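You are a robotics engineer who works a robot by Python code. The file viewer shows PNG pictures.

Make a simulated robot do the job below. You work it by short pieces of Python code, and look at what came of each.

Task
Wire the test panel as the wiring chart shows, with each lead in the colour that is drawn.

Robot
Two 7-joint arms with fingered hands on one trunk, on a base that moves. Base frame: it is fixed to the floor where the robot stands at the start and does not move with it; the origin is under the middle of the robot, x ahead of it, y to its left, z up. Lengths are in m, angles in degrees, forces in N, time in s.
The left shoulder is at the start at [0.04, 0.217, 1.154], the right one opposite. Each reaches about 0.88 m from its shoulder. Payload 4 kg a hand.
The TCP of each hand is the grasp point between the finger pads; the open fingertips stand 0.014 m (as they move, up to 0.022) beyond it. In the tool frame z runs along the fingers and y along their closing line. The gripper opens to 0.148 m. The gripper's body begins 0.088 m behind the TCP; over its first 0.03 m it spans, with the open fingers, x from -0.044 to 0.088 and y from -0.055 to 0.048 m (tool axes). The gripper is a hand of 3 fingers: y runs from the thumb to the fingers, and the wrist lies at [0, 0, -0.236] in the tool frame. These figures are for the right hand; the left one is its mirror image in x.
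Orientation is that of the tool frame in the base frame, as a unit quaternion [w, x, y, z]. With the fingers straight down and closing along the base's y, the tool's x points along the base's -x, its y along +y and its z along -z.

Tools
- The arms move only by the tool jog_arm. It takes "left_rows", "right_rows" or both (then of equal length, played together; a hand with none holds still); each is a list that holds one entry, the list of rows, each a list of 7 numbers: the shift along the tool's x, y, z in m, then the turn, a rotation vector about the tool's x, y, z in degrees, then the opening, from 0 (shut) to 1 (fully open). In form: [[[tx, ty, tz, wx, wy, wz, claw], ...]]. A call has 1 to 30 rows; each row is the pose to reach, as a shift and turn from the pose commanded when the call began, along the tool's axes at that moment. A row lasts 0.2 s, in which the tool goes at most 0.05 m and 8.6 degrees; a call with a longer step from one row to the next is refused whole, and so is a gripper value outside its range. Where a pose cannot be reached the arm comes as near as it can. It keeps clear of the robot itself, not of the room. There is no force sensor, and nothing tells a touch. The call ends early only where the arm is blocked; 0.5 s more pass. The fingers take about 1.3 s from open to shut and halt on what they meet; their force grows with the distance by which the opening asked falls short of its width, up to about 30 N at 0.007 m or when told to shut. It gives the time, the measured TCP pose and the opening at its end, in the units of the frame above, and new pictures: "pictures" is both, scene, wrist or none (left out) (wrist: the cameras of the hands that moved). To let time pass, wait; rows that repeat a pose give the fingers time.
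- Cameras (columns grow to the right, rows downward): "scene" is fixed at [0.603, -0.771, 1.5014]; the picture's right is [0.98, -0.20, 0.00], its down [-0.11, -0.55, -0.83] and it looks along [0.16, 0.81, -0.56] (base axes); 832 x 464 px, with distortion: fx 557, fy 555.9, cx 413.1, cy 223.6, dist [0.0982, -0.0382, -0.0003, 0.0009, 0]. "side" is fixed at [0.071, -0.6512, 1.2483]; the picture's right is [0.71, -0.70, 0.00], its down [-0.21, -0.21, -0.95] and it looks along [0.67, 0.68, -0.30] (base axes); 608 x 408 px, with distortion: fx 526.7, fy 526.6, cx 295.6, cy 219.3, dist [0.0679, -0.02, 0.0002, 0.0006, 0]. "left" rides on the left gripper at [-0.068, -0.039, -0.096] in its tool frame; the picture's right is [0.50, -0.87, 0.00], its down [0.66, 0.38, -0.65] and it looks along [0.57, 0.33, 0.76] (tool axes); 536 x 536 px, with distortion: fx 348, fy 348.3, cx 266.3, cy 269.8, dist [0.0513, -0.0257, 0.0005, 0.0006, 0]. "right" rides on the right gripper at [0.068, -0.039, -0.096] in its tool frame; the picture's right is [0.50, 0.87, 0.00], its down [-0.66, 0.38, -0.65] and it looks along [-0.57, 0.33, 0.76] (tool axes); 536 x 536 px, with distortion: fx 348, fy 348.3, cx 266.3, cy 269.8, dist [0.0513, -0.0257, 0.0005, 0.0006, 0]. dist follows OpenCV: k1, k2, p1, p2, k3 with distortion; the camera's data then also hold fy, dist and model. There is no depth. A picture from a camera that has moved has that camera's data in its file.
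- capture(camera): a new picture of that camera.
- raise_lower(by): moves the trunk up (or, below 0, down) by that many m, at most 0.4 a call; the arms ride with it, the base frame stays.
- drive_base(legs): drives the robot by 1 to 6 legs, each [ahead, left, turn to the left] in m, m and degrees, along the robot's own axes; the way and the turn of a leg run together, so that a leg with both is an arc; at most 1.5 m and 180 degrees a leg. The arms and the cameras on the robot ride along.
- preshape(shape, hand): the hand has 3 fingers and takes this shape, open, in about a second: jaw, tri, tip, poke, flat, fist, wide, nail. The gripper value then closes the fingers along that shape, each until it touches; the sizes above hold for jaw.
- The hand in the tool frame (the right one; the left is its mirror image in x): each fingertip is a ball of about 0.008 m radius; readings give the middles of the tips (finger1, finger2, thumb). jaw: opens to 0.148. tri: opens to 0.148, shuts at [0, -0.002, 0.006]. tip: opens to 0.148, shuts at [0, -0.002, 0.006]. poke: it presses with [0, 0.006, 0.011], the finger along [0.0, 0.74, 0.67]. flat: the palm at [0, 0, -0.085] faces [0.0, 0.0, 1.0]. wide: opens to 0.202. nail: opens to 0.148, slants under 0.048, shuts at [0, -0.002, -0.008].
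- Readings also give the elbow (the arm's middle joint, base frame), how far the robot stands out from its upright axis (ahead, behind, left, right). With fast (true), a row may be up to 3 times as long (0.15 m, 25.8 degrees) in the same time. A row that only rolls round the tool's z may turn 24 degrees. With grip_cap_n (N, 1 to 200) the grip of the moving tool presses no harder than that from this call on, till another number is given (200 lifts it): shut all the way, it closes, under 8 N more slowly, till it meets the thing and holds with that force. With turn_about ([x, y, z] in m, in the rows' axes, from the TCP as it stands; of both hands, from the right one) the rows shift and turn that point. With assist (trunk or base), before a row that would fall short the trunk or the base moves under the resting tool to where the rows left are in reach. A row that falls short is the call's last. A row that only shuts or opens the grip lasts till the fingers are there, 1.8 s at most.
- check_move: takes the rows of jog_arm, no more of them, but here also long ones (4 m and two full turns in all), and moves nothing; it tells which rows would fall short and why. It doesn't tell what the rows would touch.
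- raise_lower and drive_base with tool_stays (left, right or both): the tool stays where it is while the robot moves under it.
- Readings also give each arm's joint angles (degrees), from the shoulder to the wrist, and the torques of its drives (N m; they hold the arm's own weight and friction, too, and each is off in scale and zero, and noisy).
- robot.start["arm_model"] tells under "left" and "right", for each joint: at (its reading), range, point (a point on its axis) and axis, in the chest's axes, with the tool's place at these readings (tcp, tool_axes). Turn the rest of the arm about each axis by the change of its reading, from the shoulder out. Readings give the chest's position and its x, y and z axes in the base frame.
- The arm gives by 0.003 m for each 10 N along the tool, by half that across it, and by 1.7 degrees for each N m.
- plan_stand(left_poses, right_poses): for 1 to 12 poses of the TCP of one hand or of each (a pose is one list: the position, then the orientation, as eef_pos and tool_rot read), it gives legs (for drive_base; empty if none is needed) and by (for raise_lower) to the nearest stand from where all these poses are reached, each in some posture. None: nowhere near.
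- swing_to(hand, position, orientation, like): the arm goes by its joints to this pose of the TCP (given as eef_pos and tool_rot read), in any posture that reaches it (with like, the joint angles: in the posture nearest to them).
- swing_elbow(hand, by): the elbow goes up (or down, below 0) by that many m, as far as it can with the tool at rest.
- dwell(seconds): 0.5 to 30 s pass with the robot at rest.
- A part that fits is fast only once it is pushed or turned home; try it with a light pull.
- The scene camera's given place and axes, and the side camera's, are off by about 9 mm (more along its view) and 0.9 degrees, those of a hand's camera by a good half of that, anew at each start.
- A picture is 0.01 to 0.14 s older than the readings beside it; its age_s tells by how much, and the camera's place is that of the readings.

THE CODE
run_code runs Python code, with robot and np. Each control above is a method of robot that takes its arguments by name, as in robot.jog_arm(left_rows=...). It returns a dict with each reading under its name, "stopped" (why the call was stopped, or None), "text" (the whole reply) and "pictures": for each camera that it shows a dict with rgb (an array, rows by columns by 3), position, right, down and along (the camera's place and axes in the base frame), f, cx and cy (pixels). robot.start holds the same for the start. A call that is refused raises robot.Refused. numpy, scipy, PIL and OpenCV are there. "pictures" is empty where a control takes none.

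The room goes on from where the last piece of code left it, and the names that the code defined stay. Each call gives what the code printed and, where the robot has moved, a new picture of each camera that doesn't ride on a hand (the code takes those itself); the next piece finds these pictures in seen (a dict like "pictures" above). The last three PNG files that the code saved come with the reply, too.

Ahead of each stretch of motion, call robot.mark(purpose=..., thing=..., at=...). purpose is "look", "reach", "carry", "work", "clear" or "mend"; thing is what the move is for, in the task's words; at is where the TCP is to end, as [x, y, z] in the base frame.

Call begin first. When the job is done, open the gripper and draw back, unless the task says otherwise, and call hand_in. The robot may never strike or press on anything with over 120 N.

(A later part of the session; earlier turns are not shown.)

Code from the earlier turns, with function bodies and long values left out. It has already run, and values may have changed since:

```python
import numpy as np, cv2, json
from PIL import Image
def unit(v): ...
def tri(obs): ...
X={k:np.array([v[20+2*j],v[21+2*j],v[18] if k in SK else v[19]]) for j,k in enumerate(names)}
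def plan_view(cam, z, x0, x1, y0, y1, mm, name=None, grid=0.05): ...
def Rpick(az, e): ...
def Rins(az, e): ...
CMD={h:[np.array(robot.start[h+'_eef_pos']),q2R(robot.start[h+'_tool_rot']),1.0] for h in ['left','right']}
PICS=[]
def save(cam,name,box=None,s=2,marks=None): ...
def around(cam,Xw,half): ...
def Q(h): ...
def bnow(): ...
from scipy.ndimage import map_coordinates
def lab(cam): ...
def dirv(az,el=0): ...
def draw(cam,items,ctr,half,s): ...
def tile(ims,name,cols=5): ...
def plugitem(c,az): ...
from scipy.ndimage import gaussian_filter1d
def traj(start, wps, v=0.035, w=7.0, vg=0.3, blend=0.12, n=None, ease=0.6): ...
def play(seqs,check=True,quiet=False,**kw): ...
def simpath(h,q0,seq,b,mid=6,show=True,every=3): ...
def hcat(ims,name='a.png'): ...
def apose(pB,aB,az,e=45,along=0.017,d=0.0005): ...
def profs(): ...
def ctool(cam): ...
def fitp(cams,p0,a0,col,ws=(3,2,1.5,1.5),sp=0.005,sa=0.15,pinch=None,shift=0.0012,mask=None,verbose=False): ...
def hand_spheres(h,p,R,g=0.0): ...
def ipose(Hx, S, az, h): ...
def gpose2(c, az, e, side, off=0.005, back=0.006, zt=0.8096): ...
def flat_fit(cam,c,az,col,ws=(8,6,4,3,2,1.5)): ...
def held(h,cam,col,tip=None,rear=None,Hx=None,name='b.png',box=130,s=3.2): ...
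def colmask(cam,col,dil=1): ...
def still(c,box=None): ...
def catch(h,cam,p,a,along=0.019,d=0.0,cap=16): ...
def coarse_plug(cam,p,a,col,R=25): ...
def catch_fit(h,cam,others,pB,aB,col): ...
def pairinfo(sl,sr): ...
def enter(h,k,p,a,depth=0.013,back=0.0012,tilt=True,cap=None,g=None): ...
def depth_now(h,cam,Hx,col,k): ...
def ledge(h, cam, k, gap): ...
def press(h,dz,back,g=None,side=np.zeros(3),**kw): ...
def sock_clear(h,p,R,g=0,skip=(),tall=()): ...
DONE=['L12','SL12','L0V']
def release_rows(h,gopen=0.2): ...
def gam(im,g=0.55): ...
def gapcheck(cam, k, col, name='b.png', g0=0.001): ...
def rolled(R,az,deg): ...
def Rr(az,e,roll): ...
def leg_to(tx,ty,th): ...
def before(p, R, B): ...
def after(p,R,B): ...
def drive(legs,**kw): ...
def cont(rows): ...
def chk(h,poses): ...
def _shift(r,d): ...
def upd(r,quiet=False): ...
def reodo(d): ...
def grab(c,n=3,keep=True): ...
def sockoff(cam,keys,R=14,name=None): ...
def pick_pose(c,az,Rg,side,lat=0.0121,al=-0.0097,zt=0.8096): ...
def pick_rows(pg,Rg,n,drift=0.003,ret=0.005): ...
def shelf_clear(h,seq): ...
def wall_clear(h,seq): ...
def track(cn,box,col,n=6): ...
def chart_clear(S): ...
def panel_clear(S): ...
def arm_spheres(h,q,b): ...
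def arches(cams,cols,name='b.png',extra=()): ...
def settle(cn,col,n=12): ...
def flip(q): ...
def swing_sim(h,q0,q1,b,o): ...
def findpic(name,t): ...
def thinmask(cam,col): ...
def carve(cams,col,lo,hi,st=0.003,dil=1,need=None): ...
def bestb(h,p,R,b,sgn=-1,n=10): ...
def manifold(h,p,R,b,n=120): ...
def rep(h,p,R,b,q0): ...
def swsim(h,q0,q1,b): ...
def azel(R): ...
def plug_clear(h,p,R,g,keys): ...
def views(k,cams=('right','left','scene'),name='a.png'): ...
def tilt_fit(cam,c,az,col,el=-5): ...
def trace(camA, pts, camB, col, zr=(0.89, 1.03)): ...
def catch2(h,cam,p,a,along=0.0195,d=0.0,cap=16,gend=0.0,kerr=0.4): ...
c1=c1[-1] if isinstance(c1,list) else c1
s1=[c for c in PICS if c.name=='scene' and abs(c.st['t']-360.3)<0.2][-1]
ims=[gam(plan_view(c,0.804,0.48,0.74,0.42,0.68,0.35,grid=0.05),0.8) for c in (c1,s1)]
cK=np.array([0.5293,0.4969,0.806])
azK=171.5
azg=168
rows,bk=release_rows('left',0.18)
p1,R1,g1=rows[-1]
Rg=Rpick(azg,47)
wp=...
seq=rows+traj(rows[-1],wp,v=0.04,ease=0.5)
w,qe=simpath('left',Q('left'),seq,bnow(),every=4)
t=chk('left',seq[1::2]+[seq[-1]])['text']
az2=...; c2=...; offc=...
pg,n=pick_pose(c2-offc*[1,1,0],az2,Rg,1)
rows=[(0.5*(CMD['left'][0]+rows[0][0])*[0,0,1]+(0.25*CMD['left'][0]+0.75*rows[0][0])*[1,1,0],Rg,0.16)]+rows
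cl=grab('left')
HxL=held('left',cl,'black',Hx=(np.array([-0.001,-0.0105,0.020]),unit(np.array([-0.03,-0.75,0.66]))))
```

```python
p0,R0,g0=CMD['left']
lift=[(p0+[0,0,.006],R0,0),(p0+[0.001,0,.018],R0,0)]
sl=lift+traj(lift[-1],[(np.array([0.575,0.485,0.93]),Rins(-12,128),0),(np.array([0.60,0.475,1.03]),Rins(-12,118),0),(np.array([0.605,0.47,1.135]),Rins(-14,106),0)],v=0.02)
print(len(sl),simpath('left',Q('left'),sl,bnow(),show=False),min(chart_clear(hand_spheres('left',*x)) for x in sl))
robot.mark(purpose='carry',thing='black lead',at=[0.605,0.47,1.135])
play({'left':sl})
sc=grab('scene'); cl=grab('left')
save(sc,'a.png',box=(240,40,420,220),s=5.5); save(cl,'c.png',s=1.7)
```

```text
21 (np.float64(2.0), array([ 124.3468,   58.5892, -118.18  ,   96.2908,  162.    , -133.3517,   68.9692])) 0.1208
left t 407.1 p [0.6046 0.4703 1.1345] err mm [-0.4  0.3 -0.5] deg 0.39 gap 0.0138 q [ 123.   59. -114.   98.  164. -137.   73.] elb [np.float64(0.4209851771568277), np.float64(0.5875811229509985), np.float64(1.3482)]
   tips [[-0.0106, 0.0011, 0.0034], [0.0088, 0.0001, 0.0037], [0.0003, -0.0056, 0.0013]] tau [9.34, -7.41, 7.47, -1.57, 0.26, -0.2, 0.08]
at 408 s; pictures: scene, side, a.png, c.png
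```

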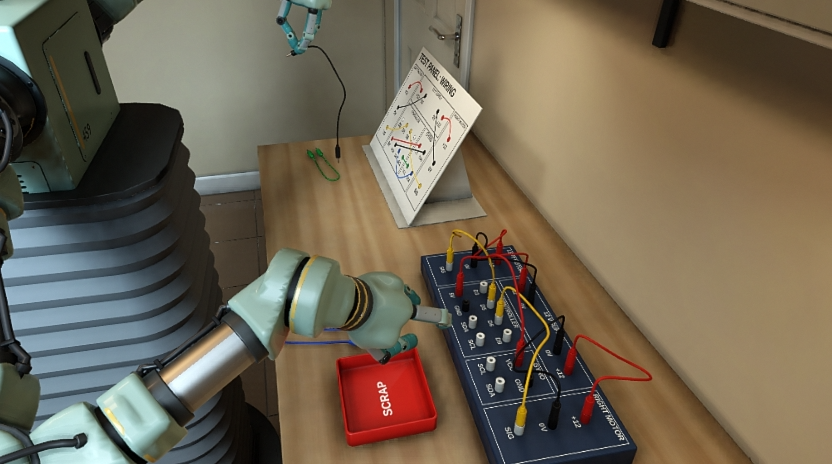

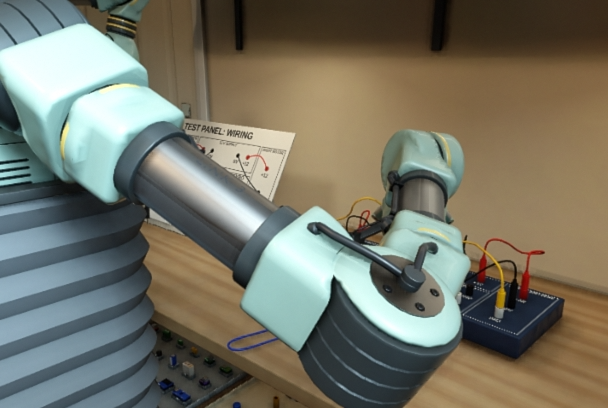

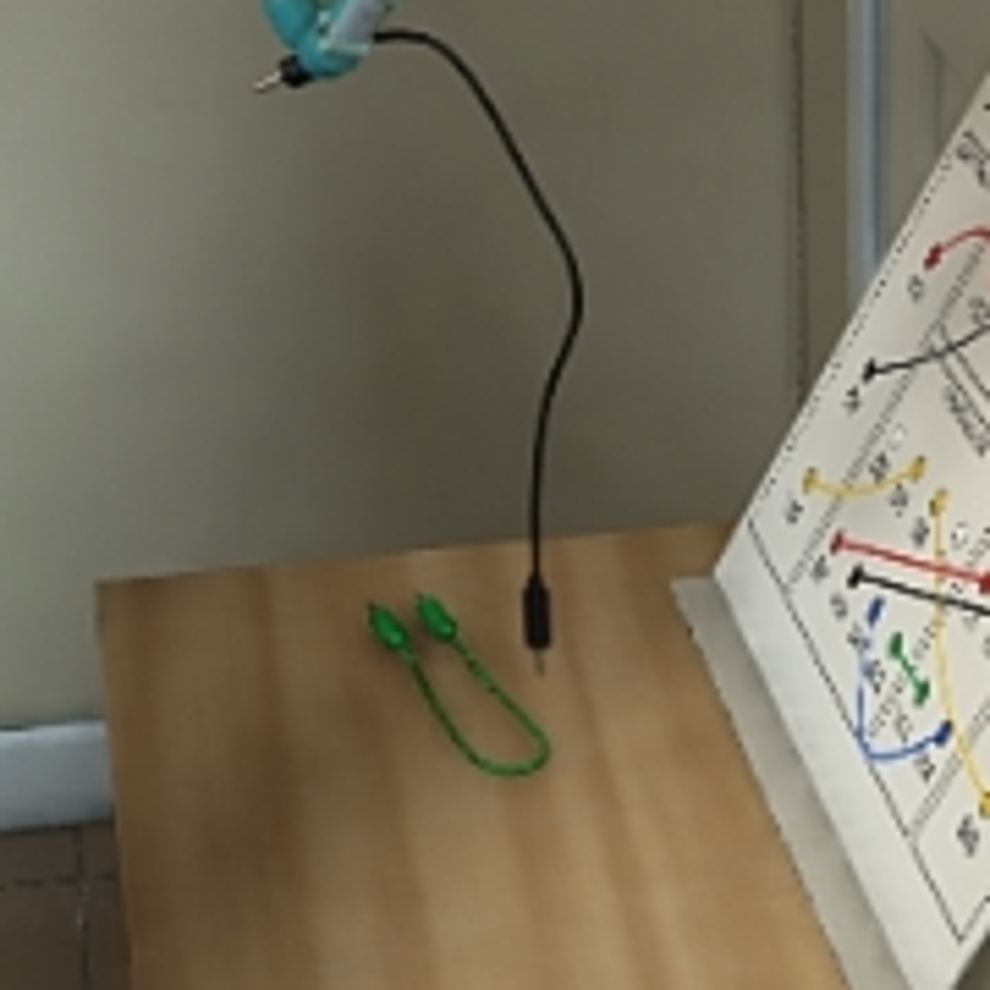

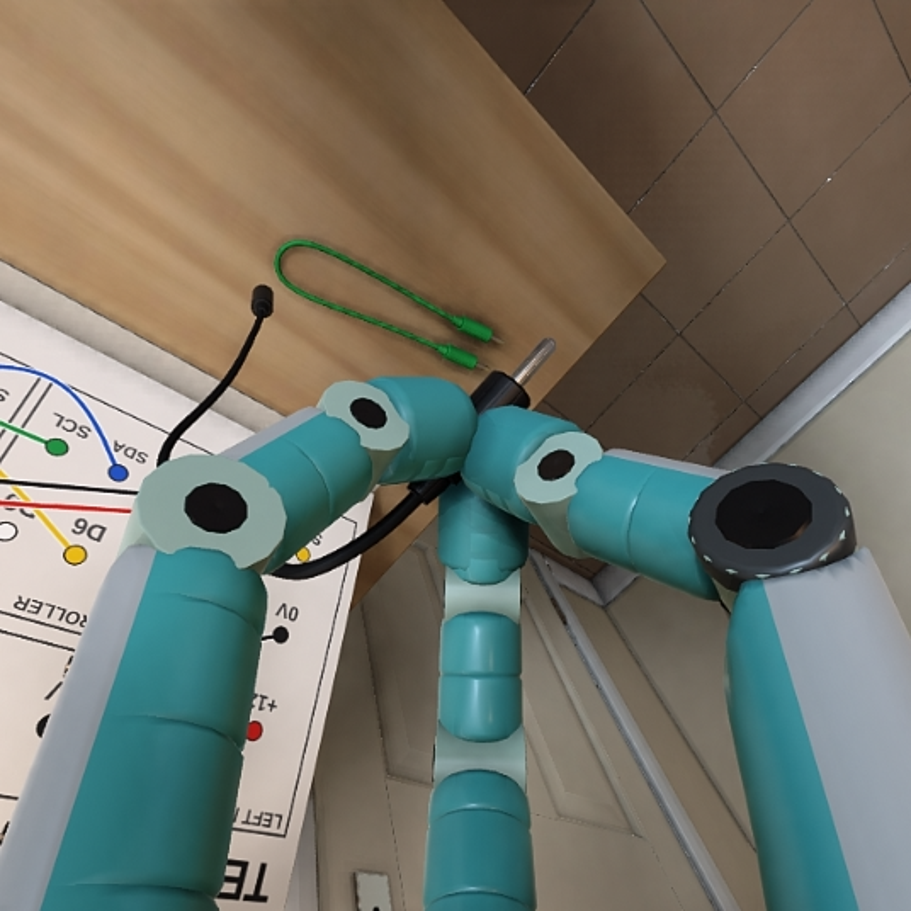

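```python
HxL=held('left',cl,'black',Hx=HxL)
for c,az in (([0.60,0.605,.806],100),([0.626,0.612,.806],100)):
    print('green',flat_fit(cl,np.array(c),az,'green',ws=(8,6,4,3,2,1.5)))
PICG=cl
PH=np.array([0.72,-0.06,1.22])
sl=traj(tuple(CMD['left']),[(np.array([0.64,0.38,1.17]),Rins(-20,78),0),(np.array([0.69,0.16,1.21]),Rins(-28,55),0),(PH,Rins(-33,48),0)],v=0.04,ease=0.85)
print(len(sl),simpath('left',Q('left'),sl,bnow(),every=5),min(chart_clear(hand_spheres('left',*x)) for x in sl),shelf_clear('left',sl))
sr=traj(tuple(CMD['right']),[(np.array([0.705,-0.18,1.015]),Rins(34,41),0.28)],n=7)
sr=[tuple(CMD['right'])]*(len(sl)-10)+sr; pairinfo(sl,sr)
print(chk('left',sl)['text'][:200])
```

```text
world [0.5882 0.4754 1.119 ] [-0.902  0.172 -0.397] | in hand [ -0.9 -12.   21.4] [-0.053 -0.768  0.639] theta 50 pinch above shoulder 21.1 axis beyond tips 5.6
green (array([0.6031, 0.6071, 0.806 ]), np.float64(106.77010622177774))
green (array([0.6268, 0.6144, 0.806 ]), np.float64(106.12091545396378))
0 [ 122.   59. -113.   97.  162. -135.   72.] e 0.0001 tcp [0.61 0.47 1.14] wr [0.66 0.45 1.36] el [0.42 0.58 1.34]
5 [ 120.   61. -100.  111.  144. -115.   69.] e 0.0 tcp [0.64 0.39 1.16] wr [0.61 0.4  1.4 ] el [0.41 0.59 1.34]
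10 [115.  44. -89. 121. 119. -92.  81.] e 0.0 tcp [0.68 0.2  1.2 ] wr [0.57 0.25 1.41] el [0.49 0.52 1.36]
15 [112.  18. -87. 110. 103. -87.  92.] e 0.0 tcp [0.71 0.01 1.22] wr [0.58 0.09 1.4 ] el [0.57 0.37 1.38]
19 [111.   8. -86. 101.  99. -86.  91.] e 0.0001 tcp [ 0.72 -0.06  1.22] wr [0.59 0.03 1.4 ] el [0.58 0.3  1.37]
20 (np.float64(2.092204138377525), array([110.6428,   7.7141, -86.3527, 100.9808,  98.8839, -86.3714,  91.3848])) 0.2825 0.134
hand gap 0.162 span [0.73, 0.71, 0.68, 0.63, 0.57, 0.49, 0.4, 0.32, 0.26, 0.24]
every row is in reach
left fingertips at the last pose, as now bent (base frame): [[0.717, -0.071, 1.218], [0.728, -0.055, 1.218], [0.717, -0.059, 1.215]]
at 408 s; pictures: scene, side, b.png
```

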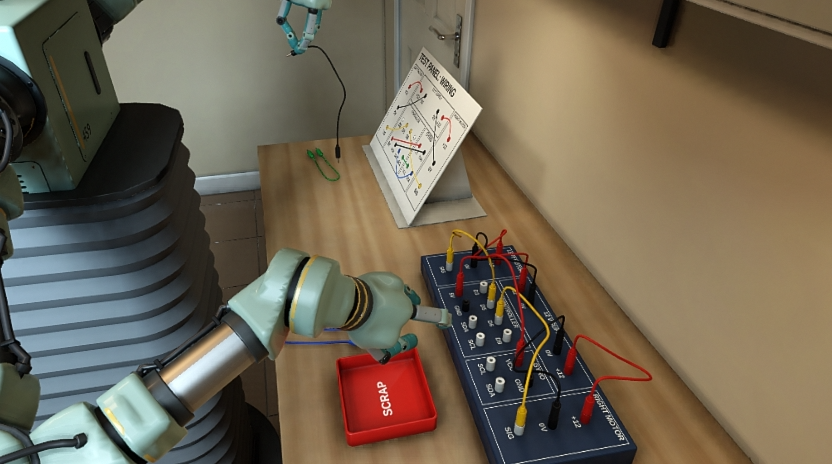

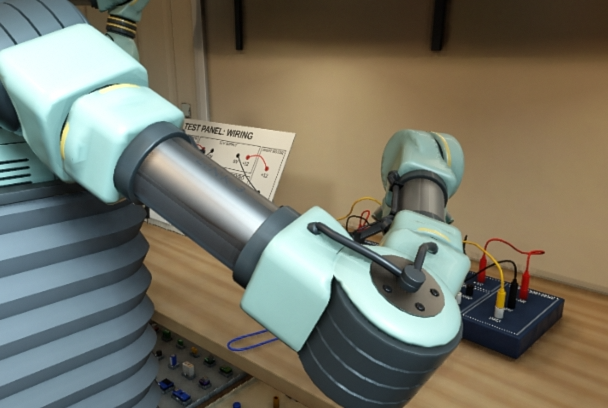

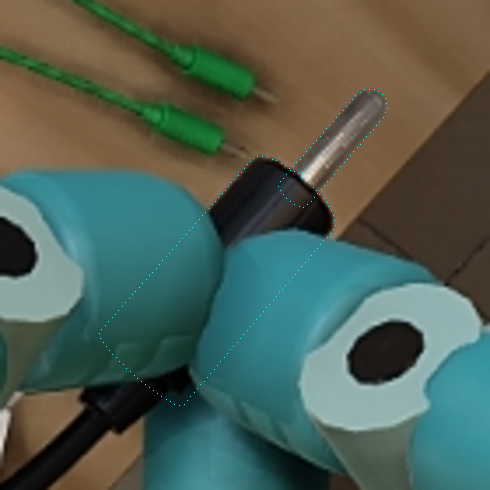

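```python
robot.mark(purpose='carry',thing='black lead',at=[float(v) for v in PH])
play({'left':sl,'right':sr})
```

```text
left t 413.2 p [ 0.7201 -0.0605  1.2187] err mm [ 0.1 -0.5 -1.3] deg 0.24 gap 0.0137 q [110.   8. -85. 102.  99. -89.  93.] elb [np.float64(0.5799851771568276), np.float64(0.3054811229509985), np.float64(1.366)]
   tips [[-0.0106, 0.0011, 0.0034], [0.0088, 0.0001, 0.0037], [0.0003, -0.0056, 0.0013]] tau [11.66, 2.12, 8.5, -1.78, -0.88, -0.15, 0.18]
right t 413.2 p [ 0.7046 -0.1829  1.0146] err mm [-0.4 -2.9 -0.4] deg 0.33 gap 0.0413 q [ 27.  59. -23. 128.  82. -76.  36.] elb [np.float64(0.3581851771568277), np.float64(-0.4556188770490015), np.float64(1.0747)]
   tips [[0.0238, 0.0138, 0.0057], [-0.0247, 0.0142, 0.0061], [-0.0011, -0.0272, 0.006]] tau [10.84, 9.94, 7.74, 0.38, -0.13, 0.34, 0.09]
at 413 s; pictures: scene, side
```

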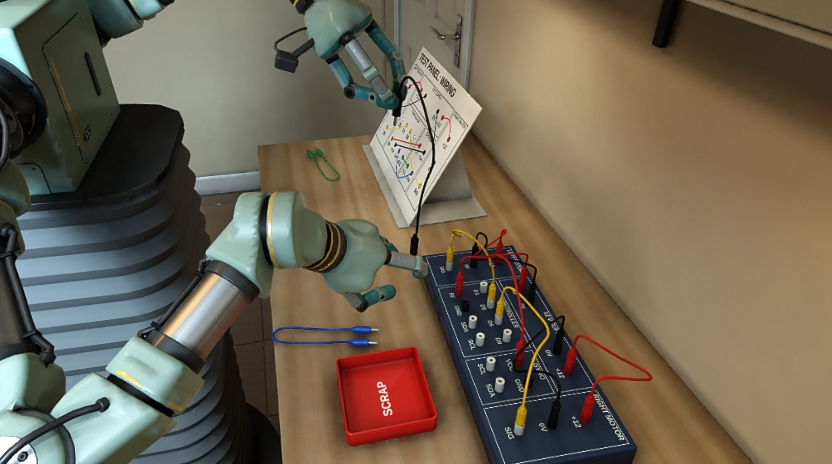

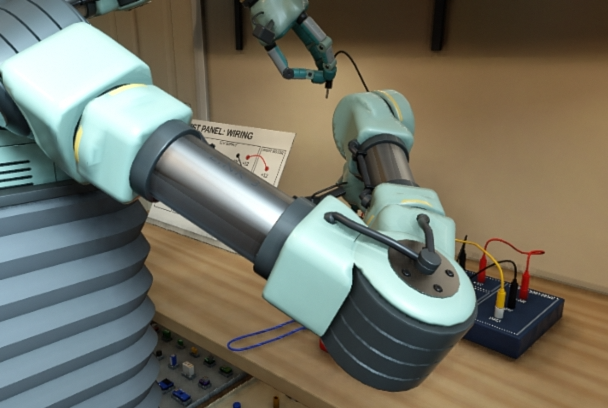

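```python
track('scene',(405,200,445,245),'black',n=6)
sc=grab('scene'); sd=grab('side'); cl=grab('left'); cr=grab('right')
hcat([gam(save(cl,None,s=1.5),0.7),gam(save(cr,None,s=1.5),0.7)],'a.png')
save(sc,'b.png',box=(330,50,490,290),s=4)
```

```text
[(None, np.float64(426.4), np.float64(223.1), 171), (None, np.float64(426.3), np.float64(223.4), 178), (None, np.float64(426.5), np.float64(222.8), 179), (None, np.float64(426.6), np.float64(223.0), 177), (None, np.float64(426.7), np.float64(222.6), 183), (None, np.float64(426.7), np.float64(222.5), 184)]
at 417 s; pictures: a.png, b.png
```

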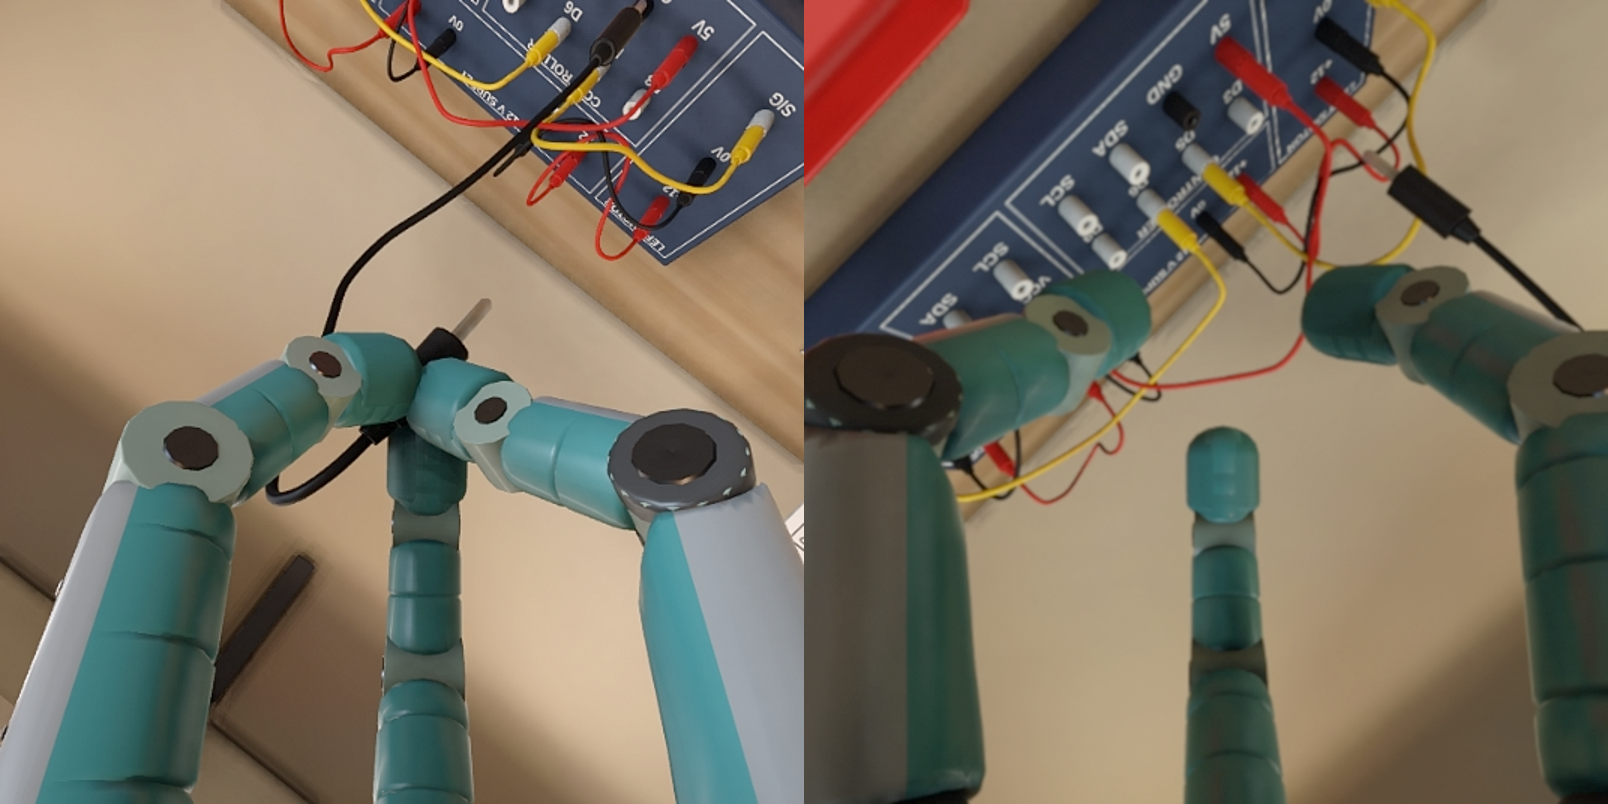

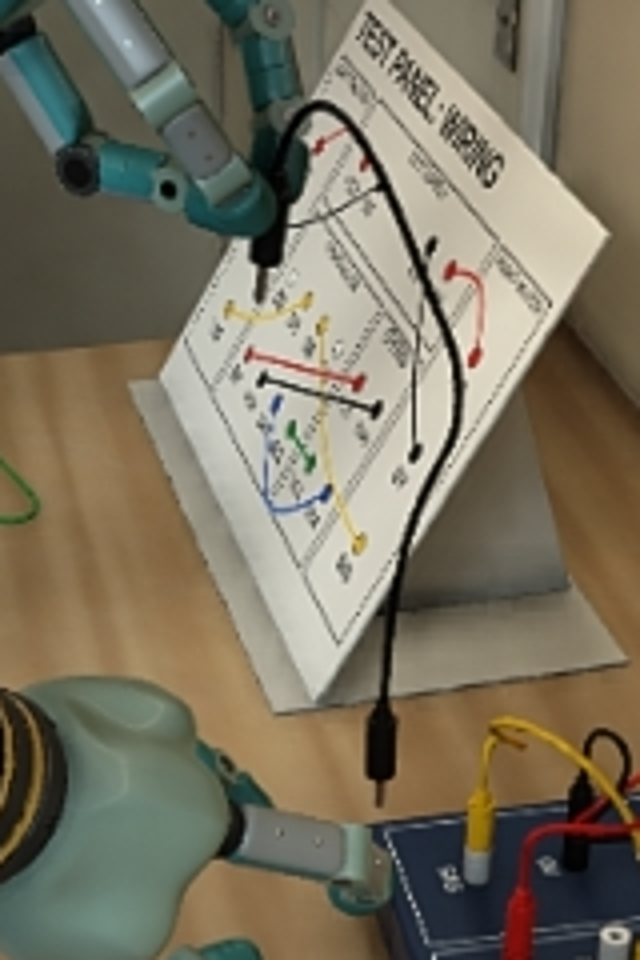

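```python
T0=np.array([0.885,-0.255,0.885])
L=[]
for c in PICS:
    if c.st['t']>388:
        z=(T0-c.p)@c.R
        if z[2]>0.03:
            u,v=c.proj(T0); H,W=c.rgb.shape[:2]
            if 10<u<W-10 and 5<v<H-5: L.append(c)
print([(c.id,c.name,c.st['t']) for c in L])
sel=[]; seen_=set()
for c in L[::-1]:
    key=(c.name,tuple((c.p*50).round()))
    if key not in seen_: seen_.add(key); sel.append(c)
ims=[]
for c in sel[:8]:
    s=c.fx/np.linalg.norm(c.p-T0); hh=int(0.075*s); im=gam(save(c,None,box=around(c,T0,hh),s=210/hh,marks=[X['GGND']]),0.55); cv2.putText(im,f'{c.id} {c.name}',(5,20),0,.6,(255,255,0),2); ims.append(im)
tile(ims,'a.png',cols=4)
Image.fromarray(gam(save(sc,None,box=(480,310,580,420),s=9,marks=[X['GGND']]),0.5)).save('b.png')
```

```text
[(384, 'right', 388.3), (385, 'scene', 388.3), (386, 'side', 388.3), (389, 'scene', 391.5), (393, 'scene', 407.1), (395, 'scene', 413.2), (396, 'side', 413.2), (398, 'right', 413.2)]
at 417 s; pictures: a.png, b.png
```

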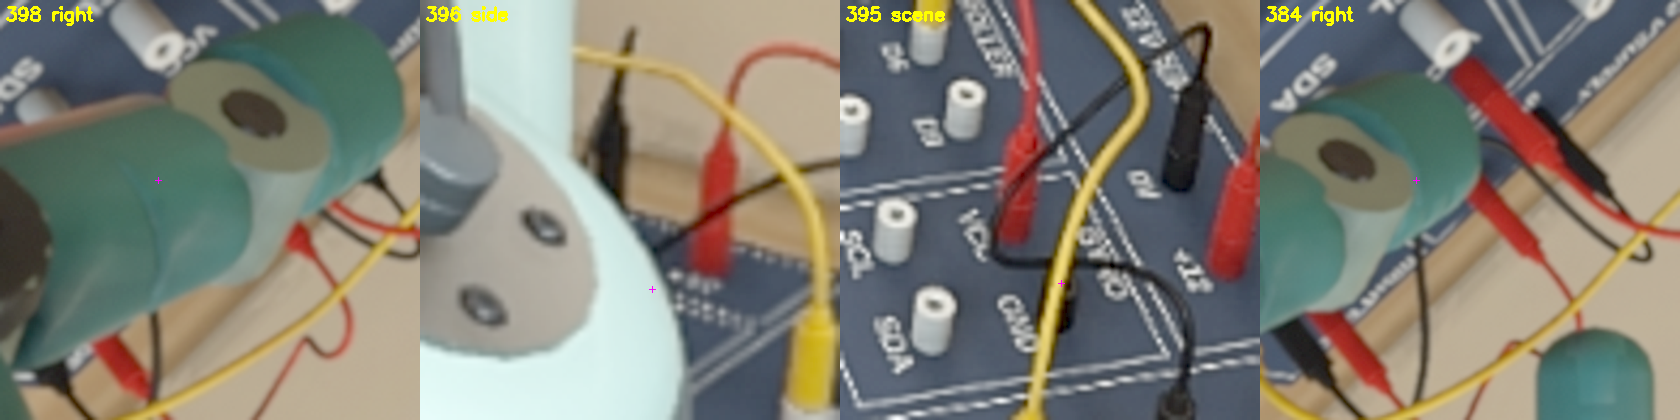

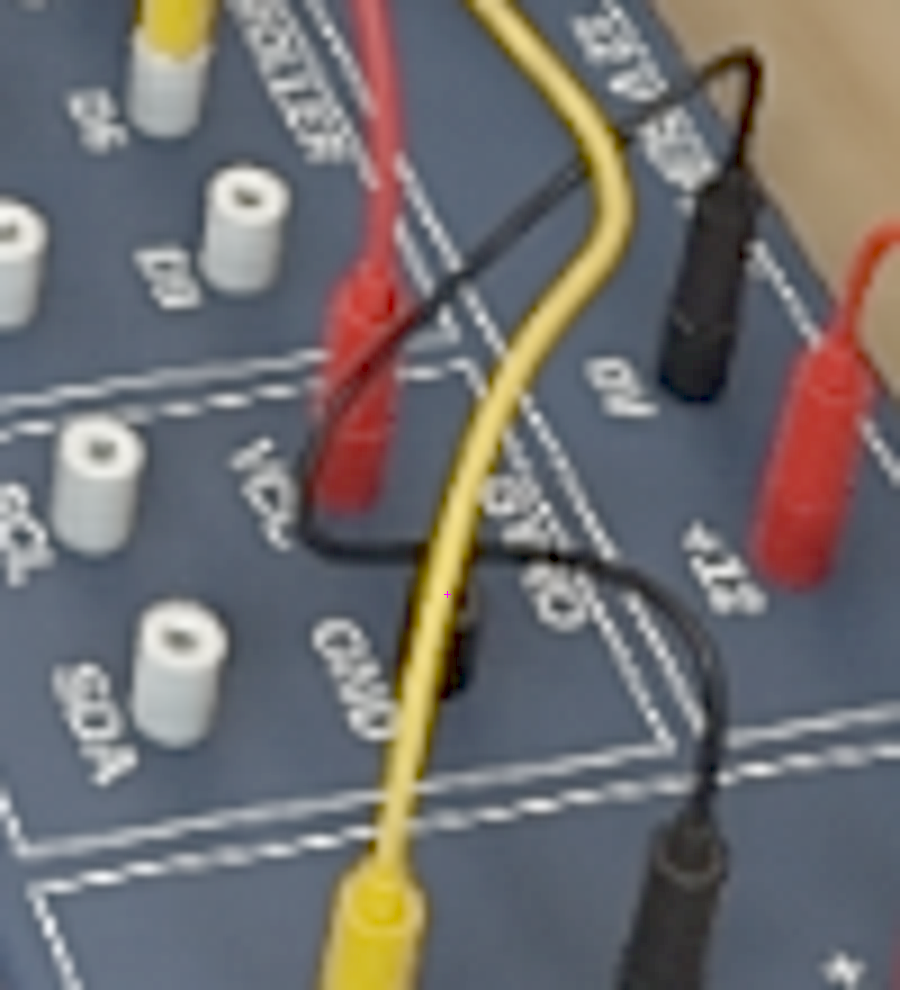

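```python
s9=lambda x,y:(480+(x+.5)/9-.5,310+(y+.5)/9-.5)
pts=[s9(*q) for q in [(690,85),(560,190),(450,290),(385,350),(325,420),(303,500),(318,545),(380,552),(500,552),(590,562),(660,600),(705,670),(710,760)]]
def trace2(camA,pts,cams,zr=(0.845,0.96)):
    for u in pts:
        zs=np.arange(zr[0],zr[1],0.0005); P=np.array([camA.onz(np.array(u,float),z) for z in zs]); s=f'{np.round(u)} '
        for c in cams:
            L=lab(c)[...,0]; bh=cv2.morphologyEx(L,cv2.MORPH_BLACKHAT,np.ones((11,11),np.uint8))/(L+3); uv=c.proj(P)
            v=gaussian_filter1d(map_coordinates(bh,[uv[:,1],uv[:,0]],order=1),2); pk=[i for i in range(1,len(v)-1) if v[i]>0.5 and v[i]>=v[i-1] and v[i]>v[i+1]]
            s+=f'| {c.id}: '+' '.join(str(P[i].round(3).tolist()) for i in pk)
        print(s)
trace2(sc,pts,[PICS[386],PICS[384],PICS[398]])
ims=[]
for c in (PICS[386],PICS[384]):
    s=c.fx/np.linalg.norm(c.p-T0); hh=int(0.085*s); box=around(c,T0,hh); sc_=400/hh; im=gam(save(c,None,box=box,s=sc_),0.5)
    for j,u in enumerate(pts):
        for z in np.arange(0.85,0.941,0.01):
            q=(c.proj(sc.onz(np.array(u),z))-box[:2]+.5)*sc_-.5; cv2.circle(im,(int(q[0]),int(q[1])),1 if round(z*100)%5 else 3,(0,255,255),-1)
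        cv2.putText(im,str(j),(int(q[0]),int(q[1])),0,.5,(255,0,255),1)
    ims.append(im)
hcat(ims,'a.png')
```

```text
[556. 319.] | 386: [0.937, -0.22, 0.924]| 384: [0.942, -0.212, 0.915] [0.936, -0.222, 0.925]| 398: [0.94, -0.214, 0.917] [0.936, -0.222, 0.925]
[542. 331.] | 386: | 384: [0.922, -0.212, 0.894] [0.918, -0.22, 0.902] [0.913, -0.228, 0.911] [0.897, -0.256, 0.942]| 398: [0.913, -0.228, 0.912] [0.895, -0.259, 0.945]
[530. 342.] | 386: | 384: [0.906, -0.212, 0.874] [0.896, -0.23, 0.893] [0.886, -0.248, 0.914]| 398: [0.866, -0.285, 0.955]
[522. 348.] | 386: | 384: [0.896, -0.211, 0.859] [0.886, -0.23, 0.882] [0.878, -0.246, 0.899]| 398: [0.893, -0.218, 0.867] [0.89, -0.223, 0.874]
[516. 356.] | 386: [0.841, -0.303, 0.952]| 384: [0.876, -0.234, 0.871] [0.869, -0.247, 0.886] [0.842, -0.301, 0.949]| 398: [0.879, -0.227, 0.863]
[513. 365.] | 386: [0.84, -0.303, 0.935]| 384: [0.858, -0.267, 0.892] [0.856, -0.271, 0.897] [0.849, -0.284, 0.912] [0.84, -0.301, 0.933]| 398: [0.845, -0.292, 0.922] [0.838, -0.306, 0.939]
[515. 370.] | 386: [0.856, -0.278, 0.894] [0.854, -0.282, 0.899] [0.846, -0.296, 0.917] [0.842, -0.305, 0.927]| 384: [0.857, -0.276, 0.892] [0.841, -0.306, 0.929] [0.838, -0.312, 0.936]| 398: [0.848, -0.293, 0.913] [0.846, -0.297, 0.918] [0.84, -0.308, 0.931]
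[522. 371.] | 386: [0.87, -0.271, 0.882] [0.86, -0.29, 0.905] [0.855, -0.298, 0.916]| 384: [0.867, -0.276, 0.889] [0.865, -0.28, 0.894] [0.85, -0.308, 0.928] [0.847, -0.313, 0.934]| 398: [0.856, -0.297, 0.914]
[535. 371.] | 386: [0.901, -0.253, 0.856] [0.899, -0.257, 0.861] [0.891, -0.269, 0.876] [0.885, -0.28, 0.889] [0.88, -0.29, 0.902]| 384: [0.891, -0.27, 0.877] [0.888, -0.275, 0.883] [0.879, -0.291, 0.903] [0.869, -0.309, 0.925]| 398: [0.878, -0.293, 0.906] [0.872, -0.304, 0.919] [0.866, -0.314, 0.931]
[545. 372.] | 386: [0.912, -0.261, 0.861] [0.889, -0.3, 0.909] [0.884, -0.308, 0.919] [0.866, -0.337, 0.955]| 384: [0.908, -0.269, 0.87] [0.887, -0.302, 0.912] [0.879, -0.316, 0.929]| 398: [0.886, -0.304, 0.914] [0.884, -0.308, 0.919]
[553. 376.] | 386: [0.922, -0.267, 0.856] [0.917, -0.275, 0.866] [0.914, -0.28, 0.873] [0.891, -0.317, 0.92] [0.876, -0.34, 0.949]| 384: [0.918, -0.274, 0.865] [0.915, -0.278, 0.871] [0.906, -0.293, 0.89] [0.892, -0.316, 0.918] [0.889, -0.32, 0.924]| 398: [0.896, -0.309, 0.91] [0.894, -0.312, 0.913] [0.89, -0.319, 0.922]
[558. 384.] | 386: [0.925, -0.28, 0.855] [0.92, -0.287, 0.864] [0.893, -0.329, 0.919] [0.879, -0.35, 0.947]| 384: [0.92, -0.287, 0.863] [0.898, -0.321, 0.909] [0.892, -0.33, 0.92]| 398: [0.91, -0.303, 0.885] [0.902, -0.315, 0.9] [0.892, -0.329, 0.919]
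[558. 394.] | 386: [0.921, -0.293, 0.849] [0.92, -0.295, 0.852] [0.915, -0.301, 0.86] [0.907, -0.314, 0.877] [0.894, -0.334, 0.905] [0.879, -0.356, 0.935] [0.869, -0.371, 0.955]| 384: [0.913, -0.305, 0.866] [0.903, -0.32, 0.886] [0.893, -0.335, 0.906]| 398: [0.904, -0.318, 0.883] [0.893, -0.335, 0.906]
at 417 s; pictures: a.png
```

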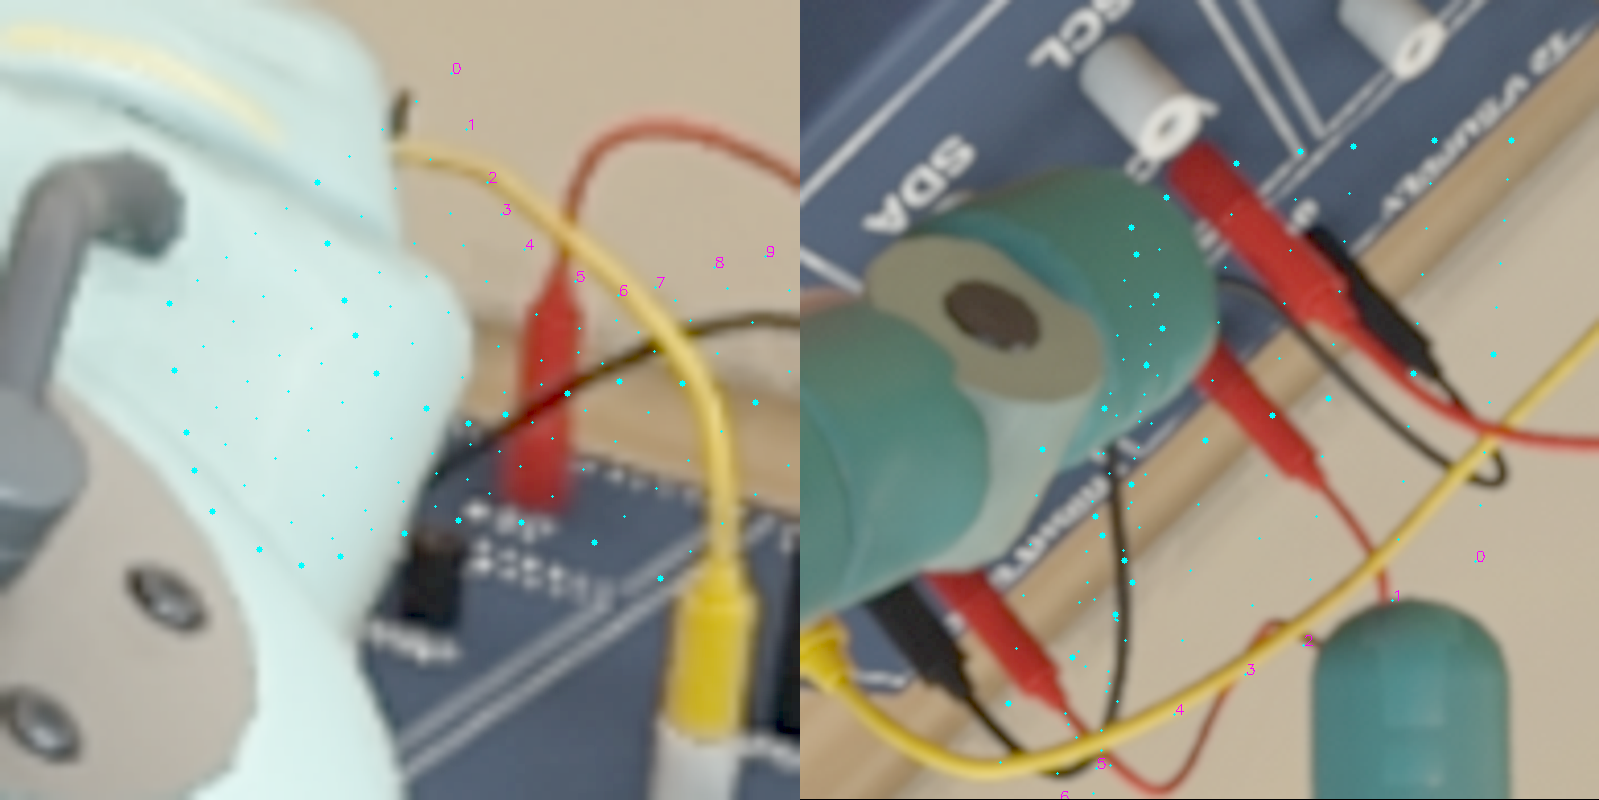

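```python
sc=grab('scene'); cl=grab('left'); cr=grab('right')
c3=tri([(sc,np.array([425.3,237.])),(cl,np.array([413.,21])),(cr,np.array([415.,133]))]); print(c3)
aB=np.array([0,0,-1.]); pB,aB,of=fitp([cr,sc,cl],c3+aB*.013,aB,'black',ws=(4,3,2,1.5,1.5),verbose=True); print(pB,aB)
hcat([gam(draw(c,[('plug',pB+o,aB)],pB-aB*.008,hh,200/hh),0.7) for c,o,hh in zip([cr,sc,cl],of,[50,20,35])],'a.png')
HxL=held('left',cl,'black',Hx=HxL)
YC=np.array([[0.8456,-0.335,0.893],[0.847,-0.332,0.911],[0.85,-0.325,0.921],[0.856,-0.316,0.928],[0.863,-0.304,0.932],[0.872,-0.291,0.935],[0.885,-0.276,0.937],[0.902,-0.26,0.937],[0.913,-0.241,0.936]])
HC2=(np.array([0.0003,-0.0109,0.0225]),unit(np.array([0,-0.775,0.632])))
for az in (0,10,20,24,28,32):
    p,R=ipose(HC2,X['GGND'],az,-0.018); S=hand_spheres('right',p,R,0)
    d=(np.linalg.norm(YC[:,None]-S[None,:,:3],axis=-1)-S[None,:,3]).min(1)
    print(az,sock_clear('right',p,R,0,skip=['GGND'])[0],plug_clear('right',p,R,0,['VCC','RSIG','R0V']),(d*1e3).round())
```

```text
[ 0.7653 -0.0863  0.9995]
  n [136, 50, 107] sd mm [0.73 0.4  0.22] deg [0.4 0.2] nuis [ 0.    0.   -0.61  0.54  0.59 -0.17  0.78 -0.03 -0.42]
[ 0.7649 -0.0869  0.9888] [-0.0175 -0.0228 -0.9996]
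world [ 0.7239 -0.0613  1.1952] [-0.153  0.04  -0.987] | in hand [ -1.  -12.2  21.1] [-0.05  -0.773  0.632] theta 51 pinch above shoulder 21.0 axis beyond tips 5.5
0 [(-0.0018, 'GSDA'), (0.0241, 'VCC')] [('VCC', 9.0, 7.5), ('RSIG', 32.0, 24.2), ('R0V', 36.0, 32.5)] [35. 24. 15.  6. -0.  8. 26. 40. 42.]
10 [(-0.0016, 'GSDA'), (0.0248, 'VCC')] [('VCC', 11.9, 13.4), ('RSIG', 32.2, 18.8), ('R0V', 31.7, 25.0)] [35. 24. 13.  3.  1.  8. 25. 42. 45.]
20 [(0.0019, 'GSDA'), (0.0257, 'VCC')] [('VCC', 15.1, 17.8), ('RSIG', 31.5, 15.2), ('R0V', 27.7, 18.4)] [34. 22. 10. -3. -2. 10. 24. 41. 49.]
24 [(0.0042, 'GSDA'), (0.0261, 'VCC')] [('VCC', 16.5, 19.2), ('RSIG', 27.5, 9.9), ('R0V', 26.2, 16.3)] [30. 18. 10. -3. -2. 11. 24. 40. 50.]
28 [(0.0067, 'GSDA'), (0.0265, 'VCC')] [('VCC', 17.9, 20.7), ('RSIG', 23.7, 4.7), ('R0V', 25.0, 14.5)] [26. 14.  8. -0. -0. 12. 24. 40. 51.]
32 [(0.009, 'GSDA'), (0.0227, 'RSIG')] [('VCC', 19.3, 22.2), ('RSIG', 20.2, -0.4), ('R0V', 24.1, 13.2)] [23.  9.  4.  3.  2. 14. 24. 39. 52.]
at 417 s; pictures: a.png, b.png
```

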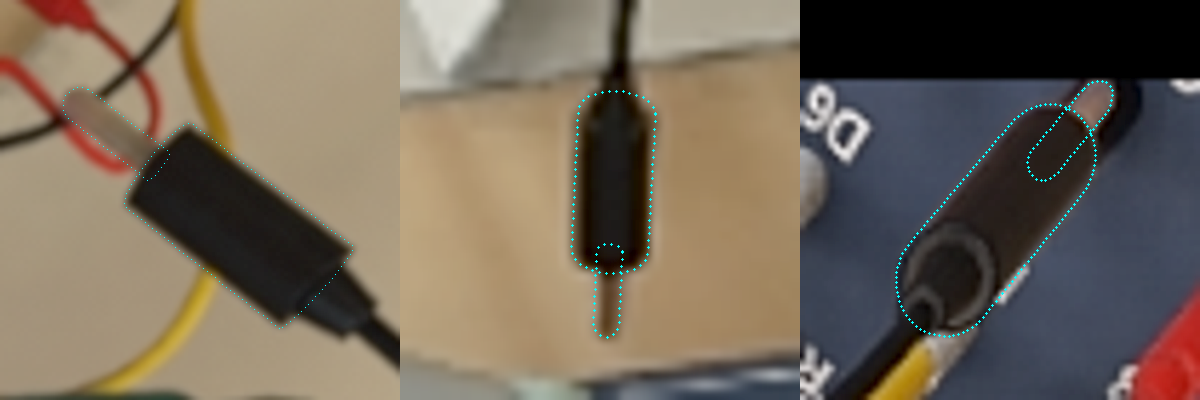

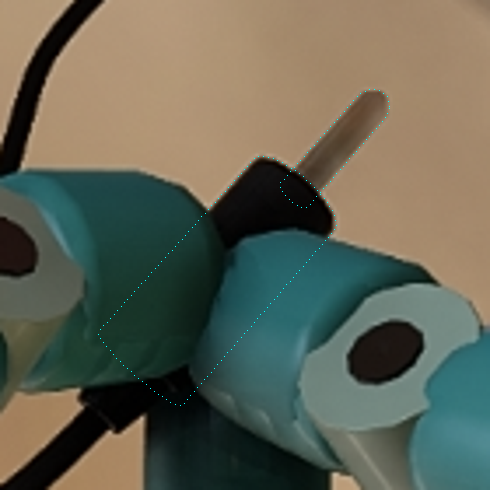

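```python
pc,Rc=apose(pB,aB,34,40,along=0.019); fw=dirv(34)
wp=[(pc-fw*0.04+[0,0,.002],Rc,0.28),(pc-fw*0.012,Rc,0.28)]
seq=traj(tuple(CMD['right']),wp,v=0.025); print(len(seq),simpath('right',Q('right'),seq,bnow(),show=False)); pairinfo([tuple(CMD['left'])],seq)
robot.mark(purpose='reach',thing='free plug of the black lead',at=[float(v) for v in pc])
play({'right':seq})
cr=grab('right'); sc=grab('scene'); cl=grab('left')
p,a=catch_fit('right',cr,[sc,cl],pB,aB,'black')
hcat([gam(save(cr,None,s=1.5),0.7),save(sc,None,box=(350,160,470,300),s=5)],'a.png')
```

```text
5 (np.float64(16.573571072437346), array([ 36.9128,  42.5038, -33.147 , 122.5458,  72.5654, -85.7393,  43.3711]))
hand gap 0.102 span [0.23, 0.22, 0.22]
right t 418.5 p [ 0.746  -0.0995  1.006 ] err mm [-1.4 -1.1 -0.4] deg 0.35 gap 0.0413 q [ 36.  43. -32. 124.  73. -86.  44.] elb [np.float64(0.42988517715682767), np.float64(-0.3823188770490015), np.float64(1.0346)]
   tips [[0.0238, 0.0138, 0.0057], [-0.0247, 0.0142, 0.0061], [-0.0011, -0.0272, 0.006]] tau [13.9, 5.7, 7.4, 1.35, -0.34, 0.43, -0.04]
  n [168, 24, 113] sd mm [0.55 0.08 0.16] deg [0.5 0.1] nuis [-0.    0.   -0.75  0.55 -0.05 -0.18  1.81  0.58 -0.46]
plug [ 0.7666 -0.0846  0.9886] [-0.018 -0.015 -1.   ] in hand [ 1.7  4.4 29.8]
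at 419 s; pictures: scene, side, b.png, a.png
```

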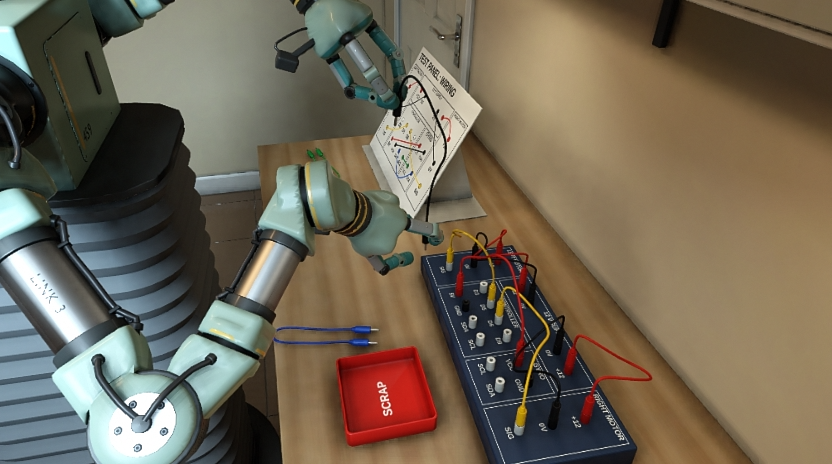

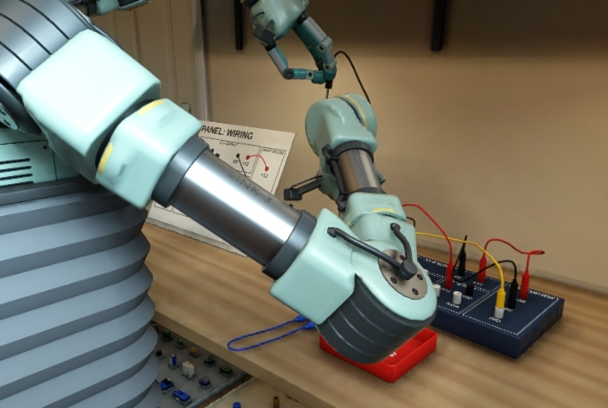

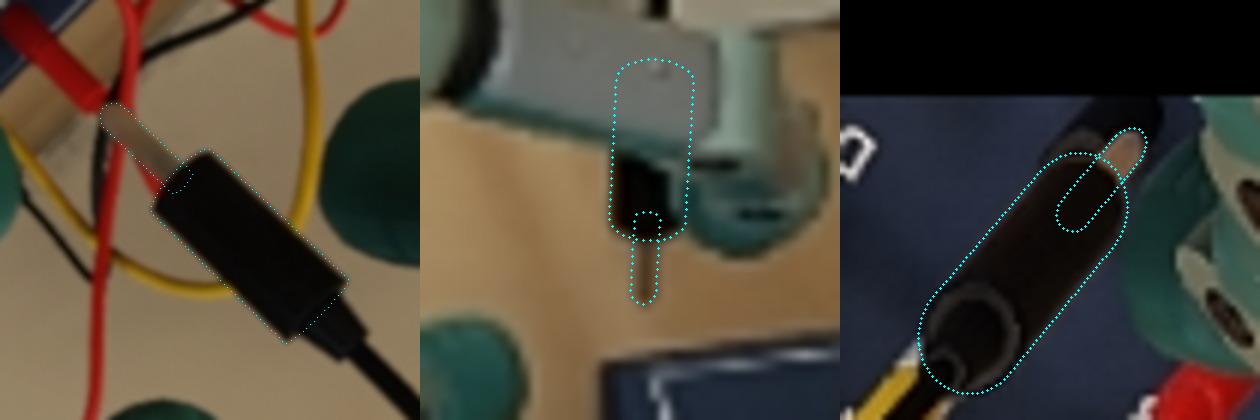

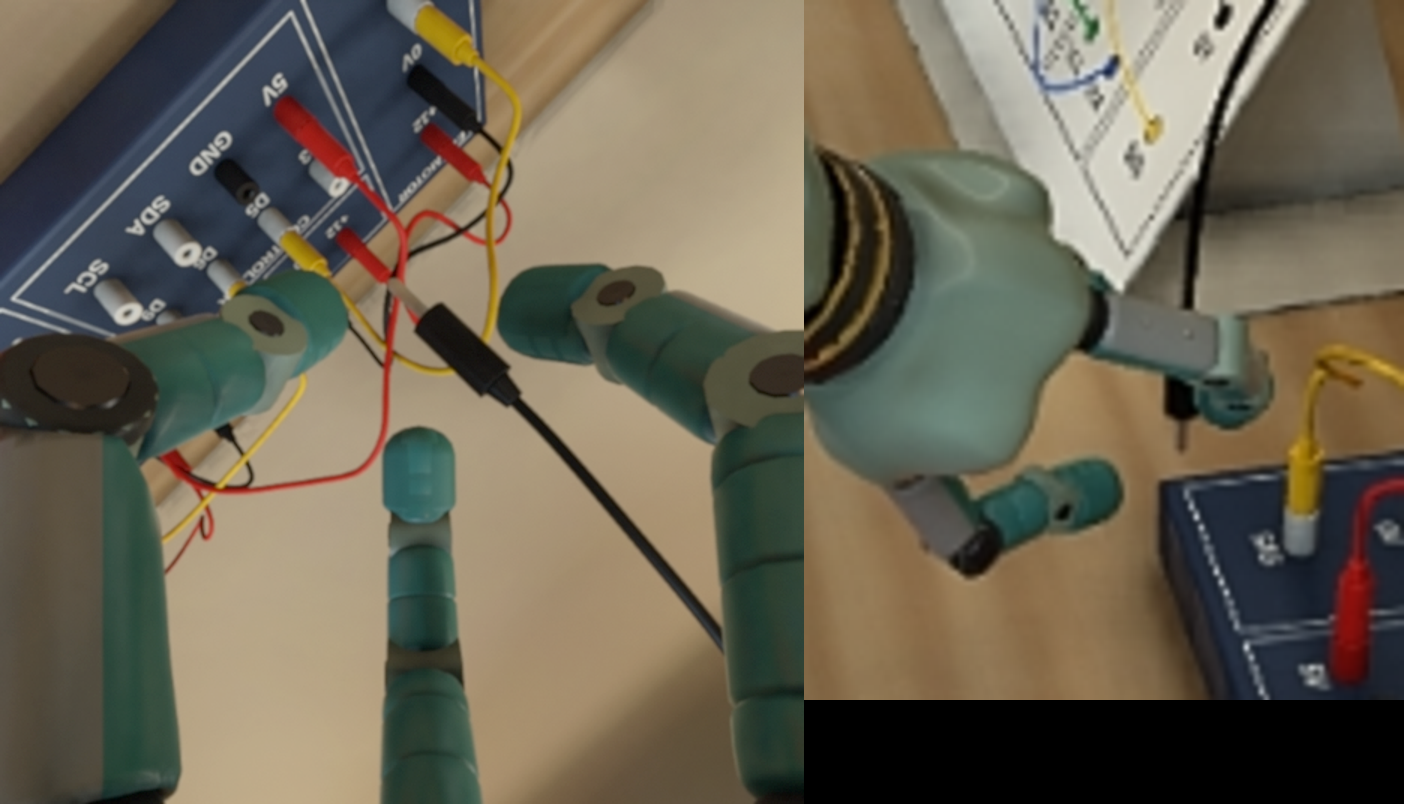

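```python
catch2('right',cr,p,a,along=0.019,d=-0.0004)
cr=grab('right'); HxR=held('right',cr,'black',Hx=HC2,name='a.png'); Image.fromarray(gam(np.array(Image.open('a.png')),0.55)).save('a.png')
```

```text
move [12.9 10.8  1.6]
right t 421.5 p [ 0.7592 -0.0882  1.0088] err mm [-1.1 -0.6  0.7] deg 0.35 gap 0.0209 q [ 39.  41. -34. 121.  73. -87.  44.] elb [np.float64(0.4407851771568277), np.float64(-0.3743188770490015), np.float64(1.0323)]
   tips [[0.0109, 0.0024, 0.0017], [-0.0114, 0.0028, 0.0035], [0.0, -0.0103, 0.0018]] tau [14.28, 4.94, 7.2, 1.02, -0.17, 0.25, 0.1]
world [ 0.768  -0.0847  0.9849] [ 0.032  0.037 -0.999] | in hand [ -0.1 -11.1  20.6] [ 0.012 -0.732  0.682] theta 47 pinch above shoulder 22.3 axis beyond tips 3.9
at 422 s; pictures: scene, side, a.png
```

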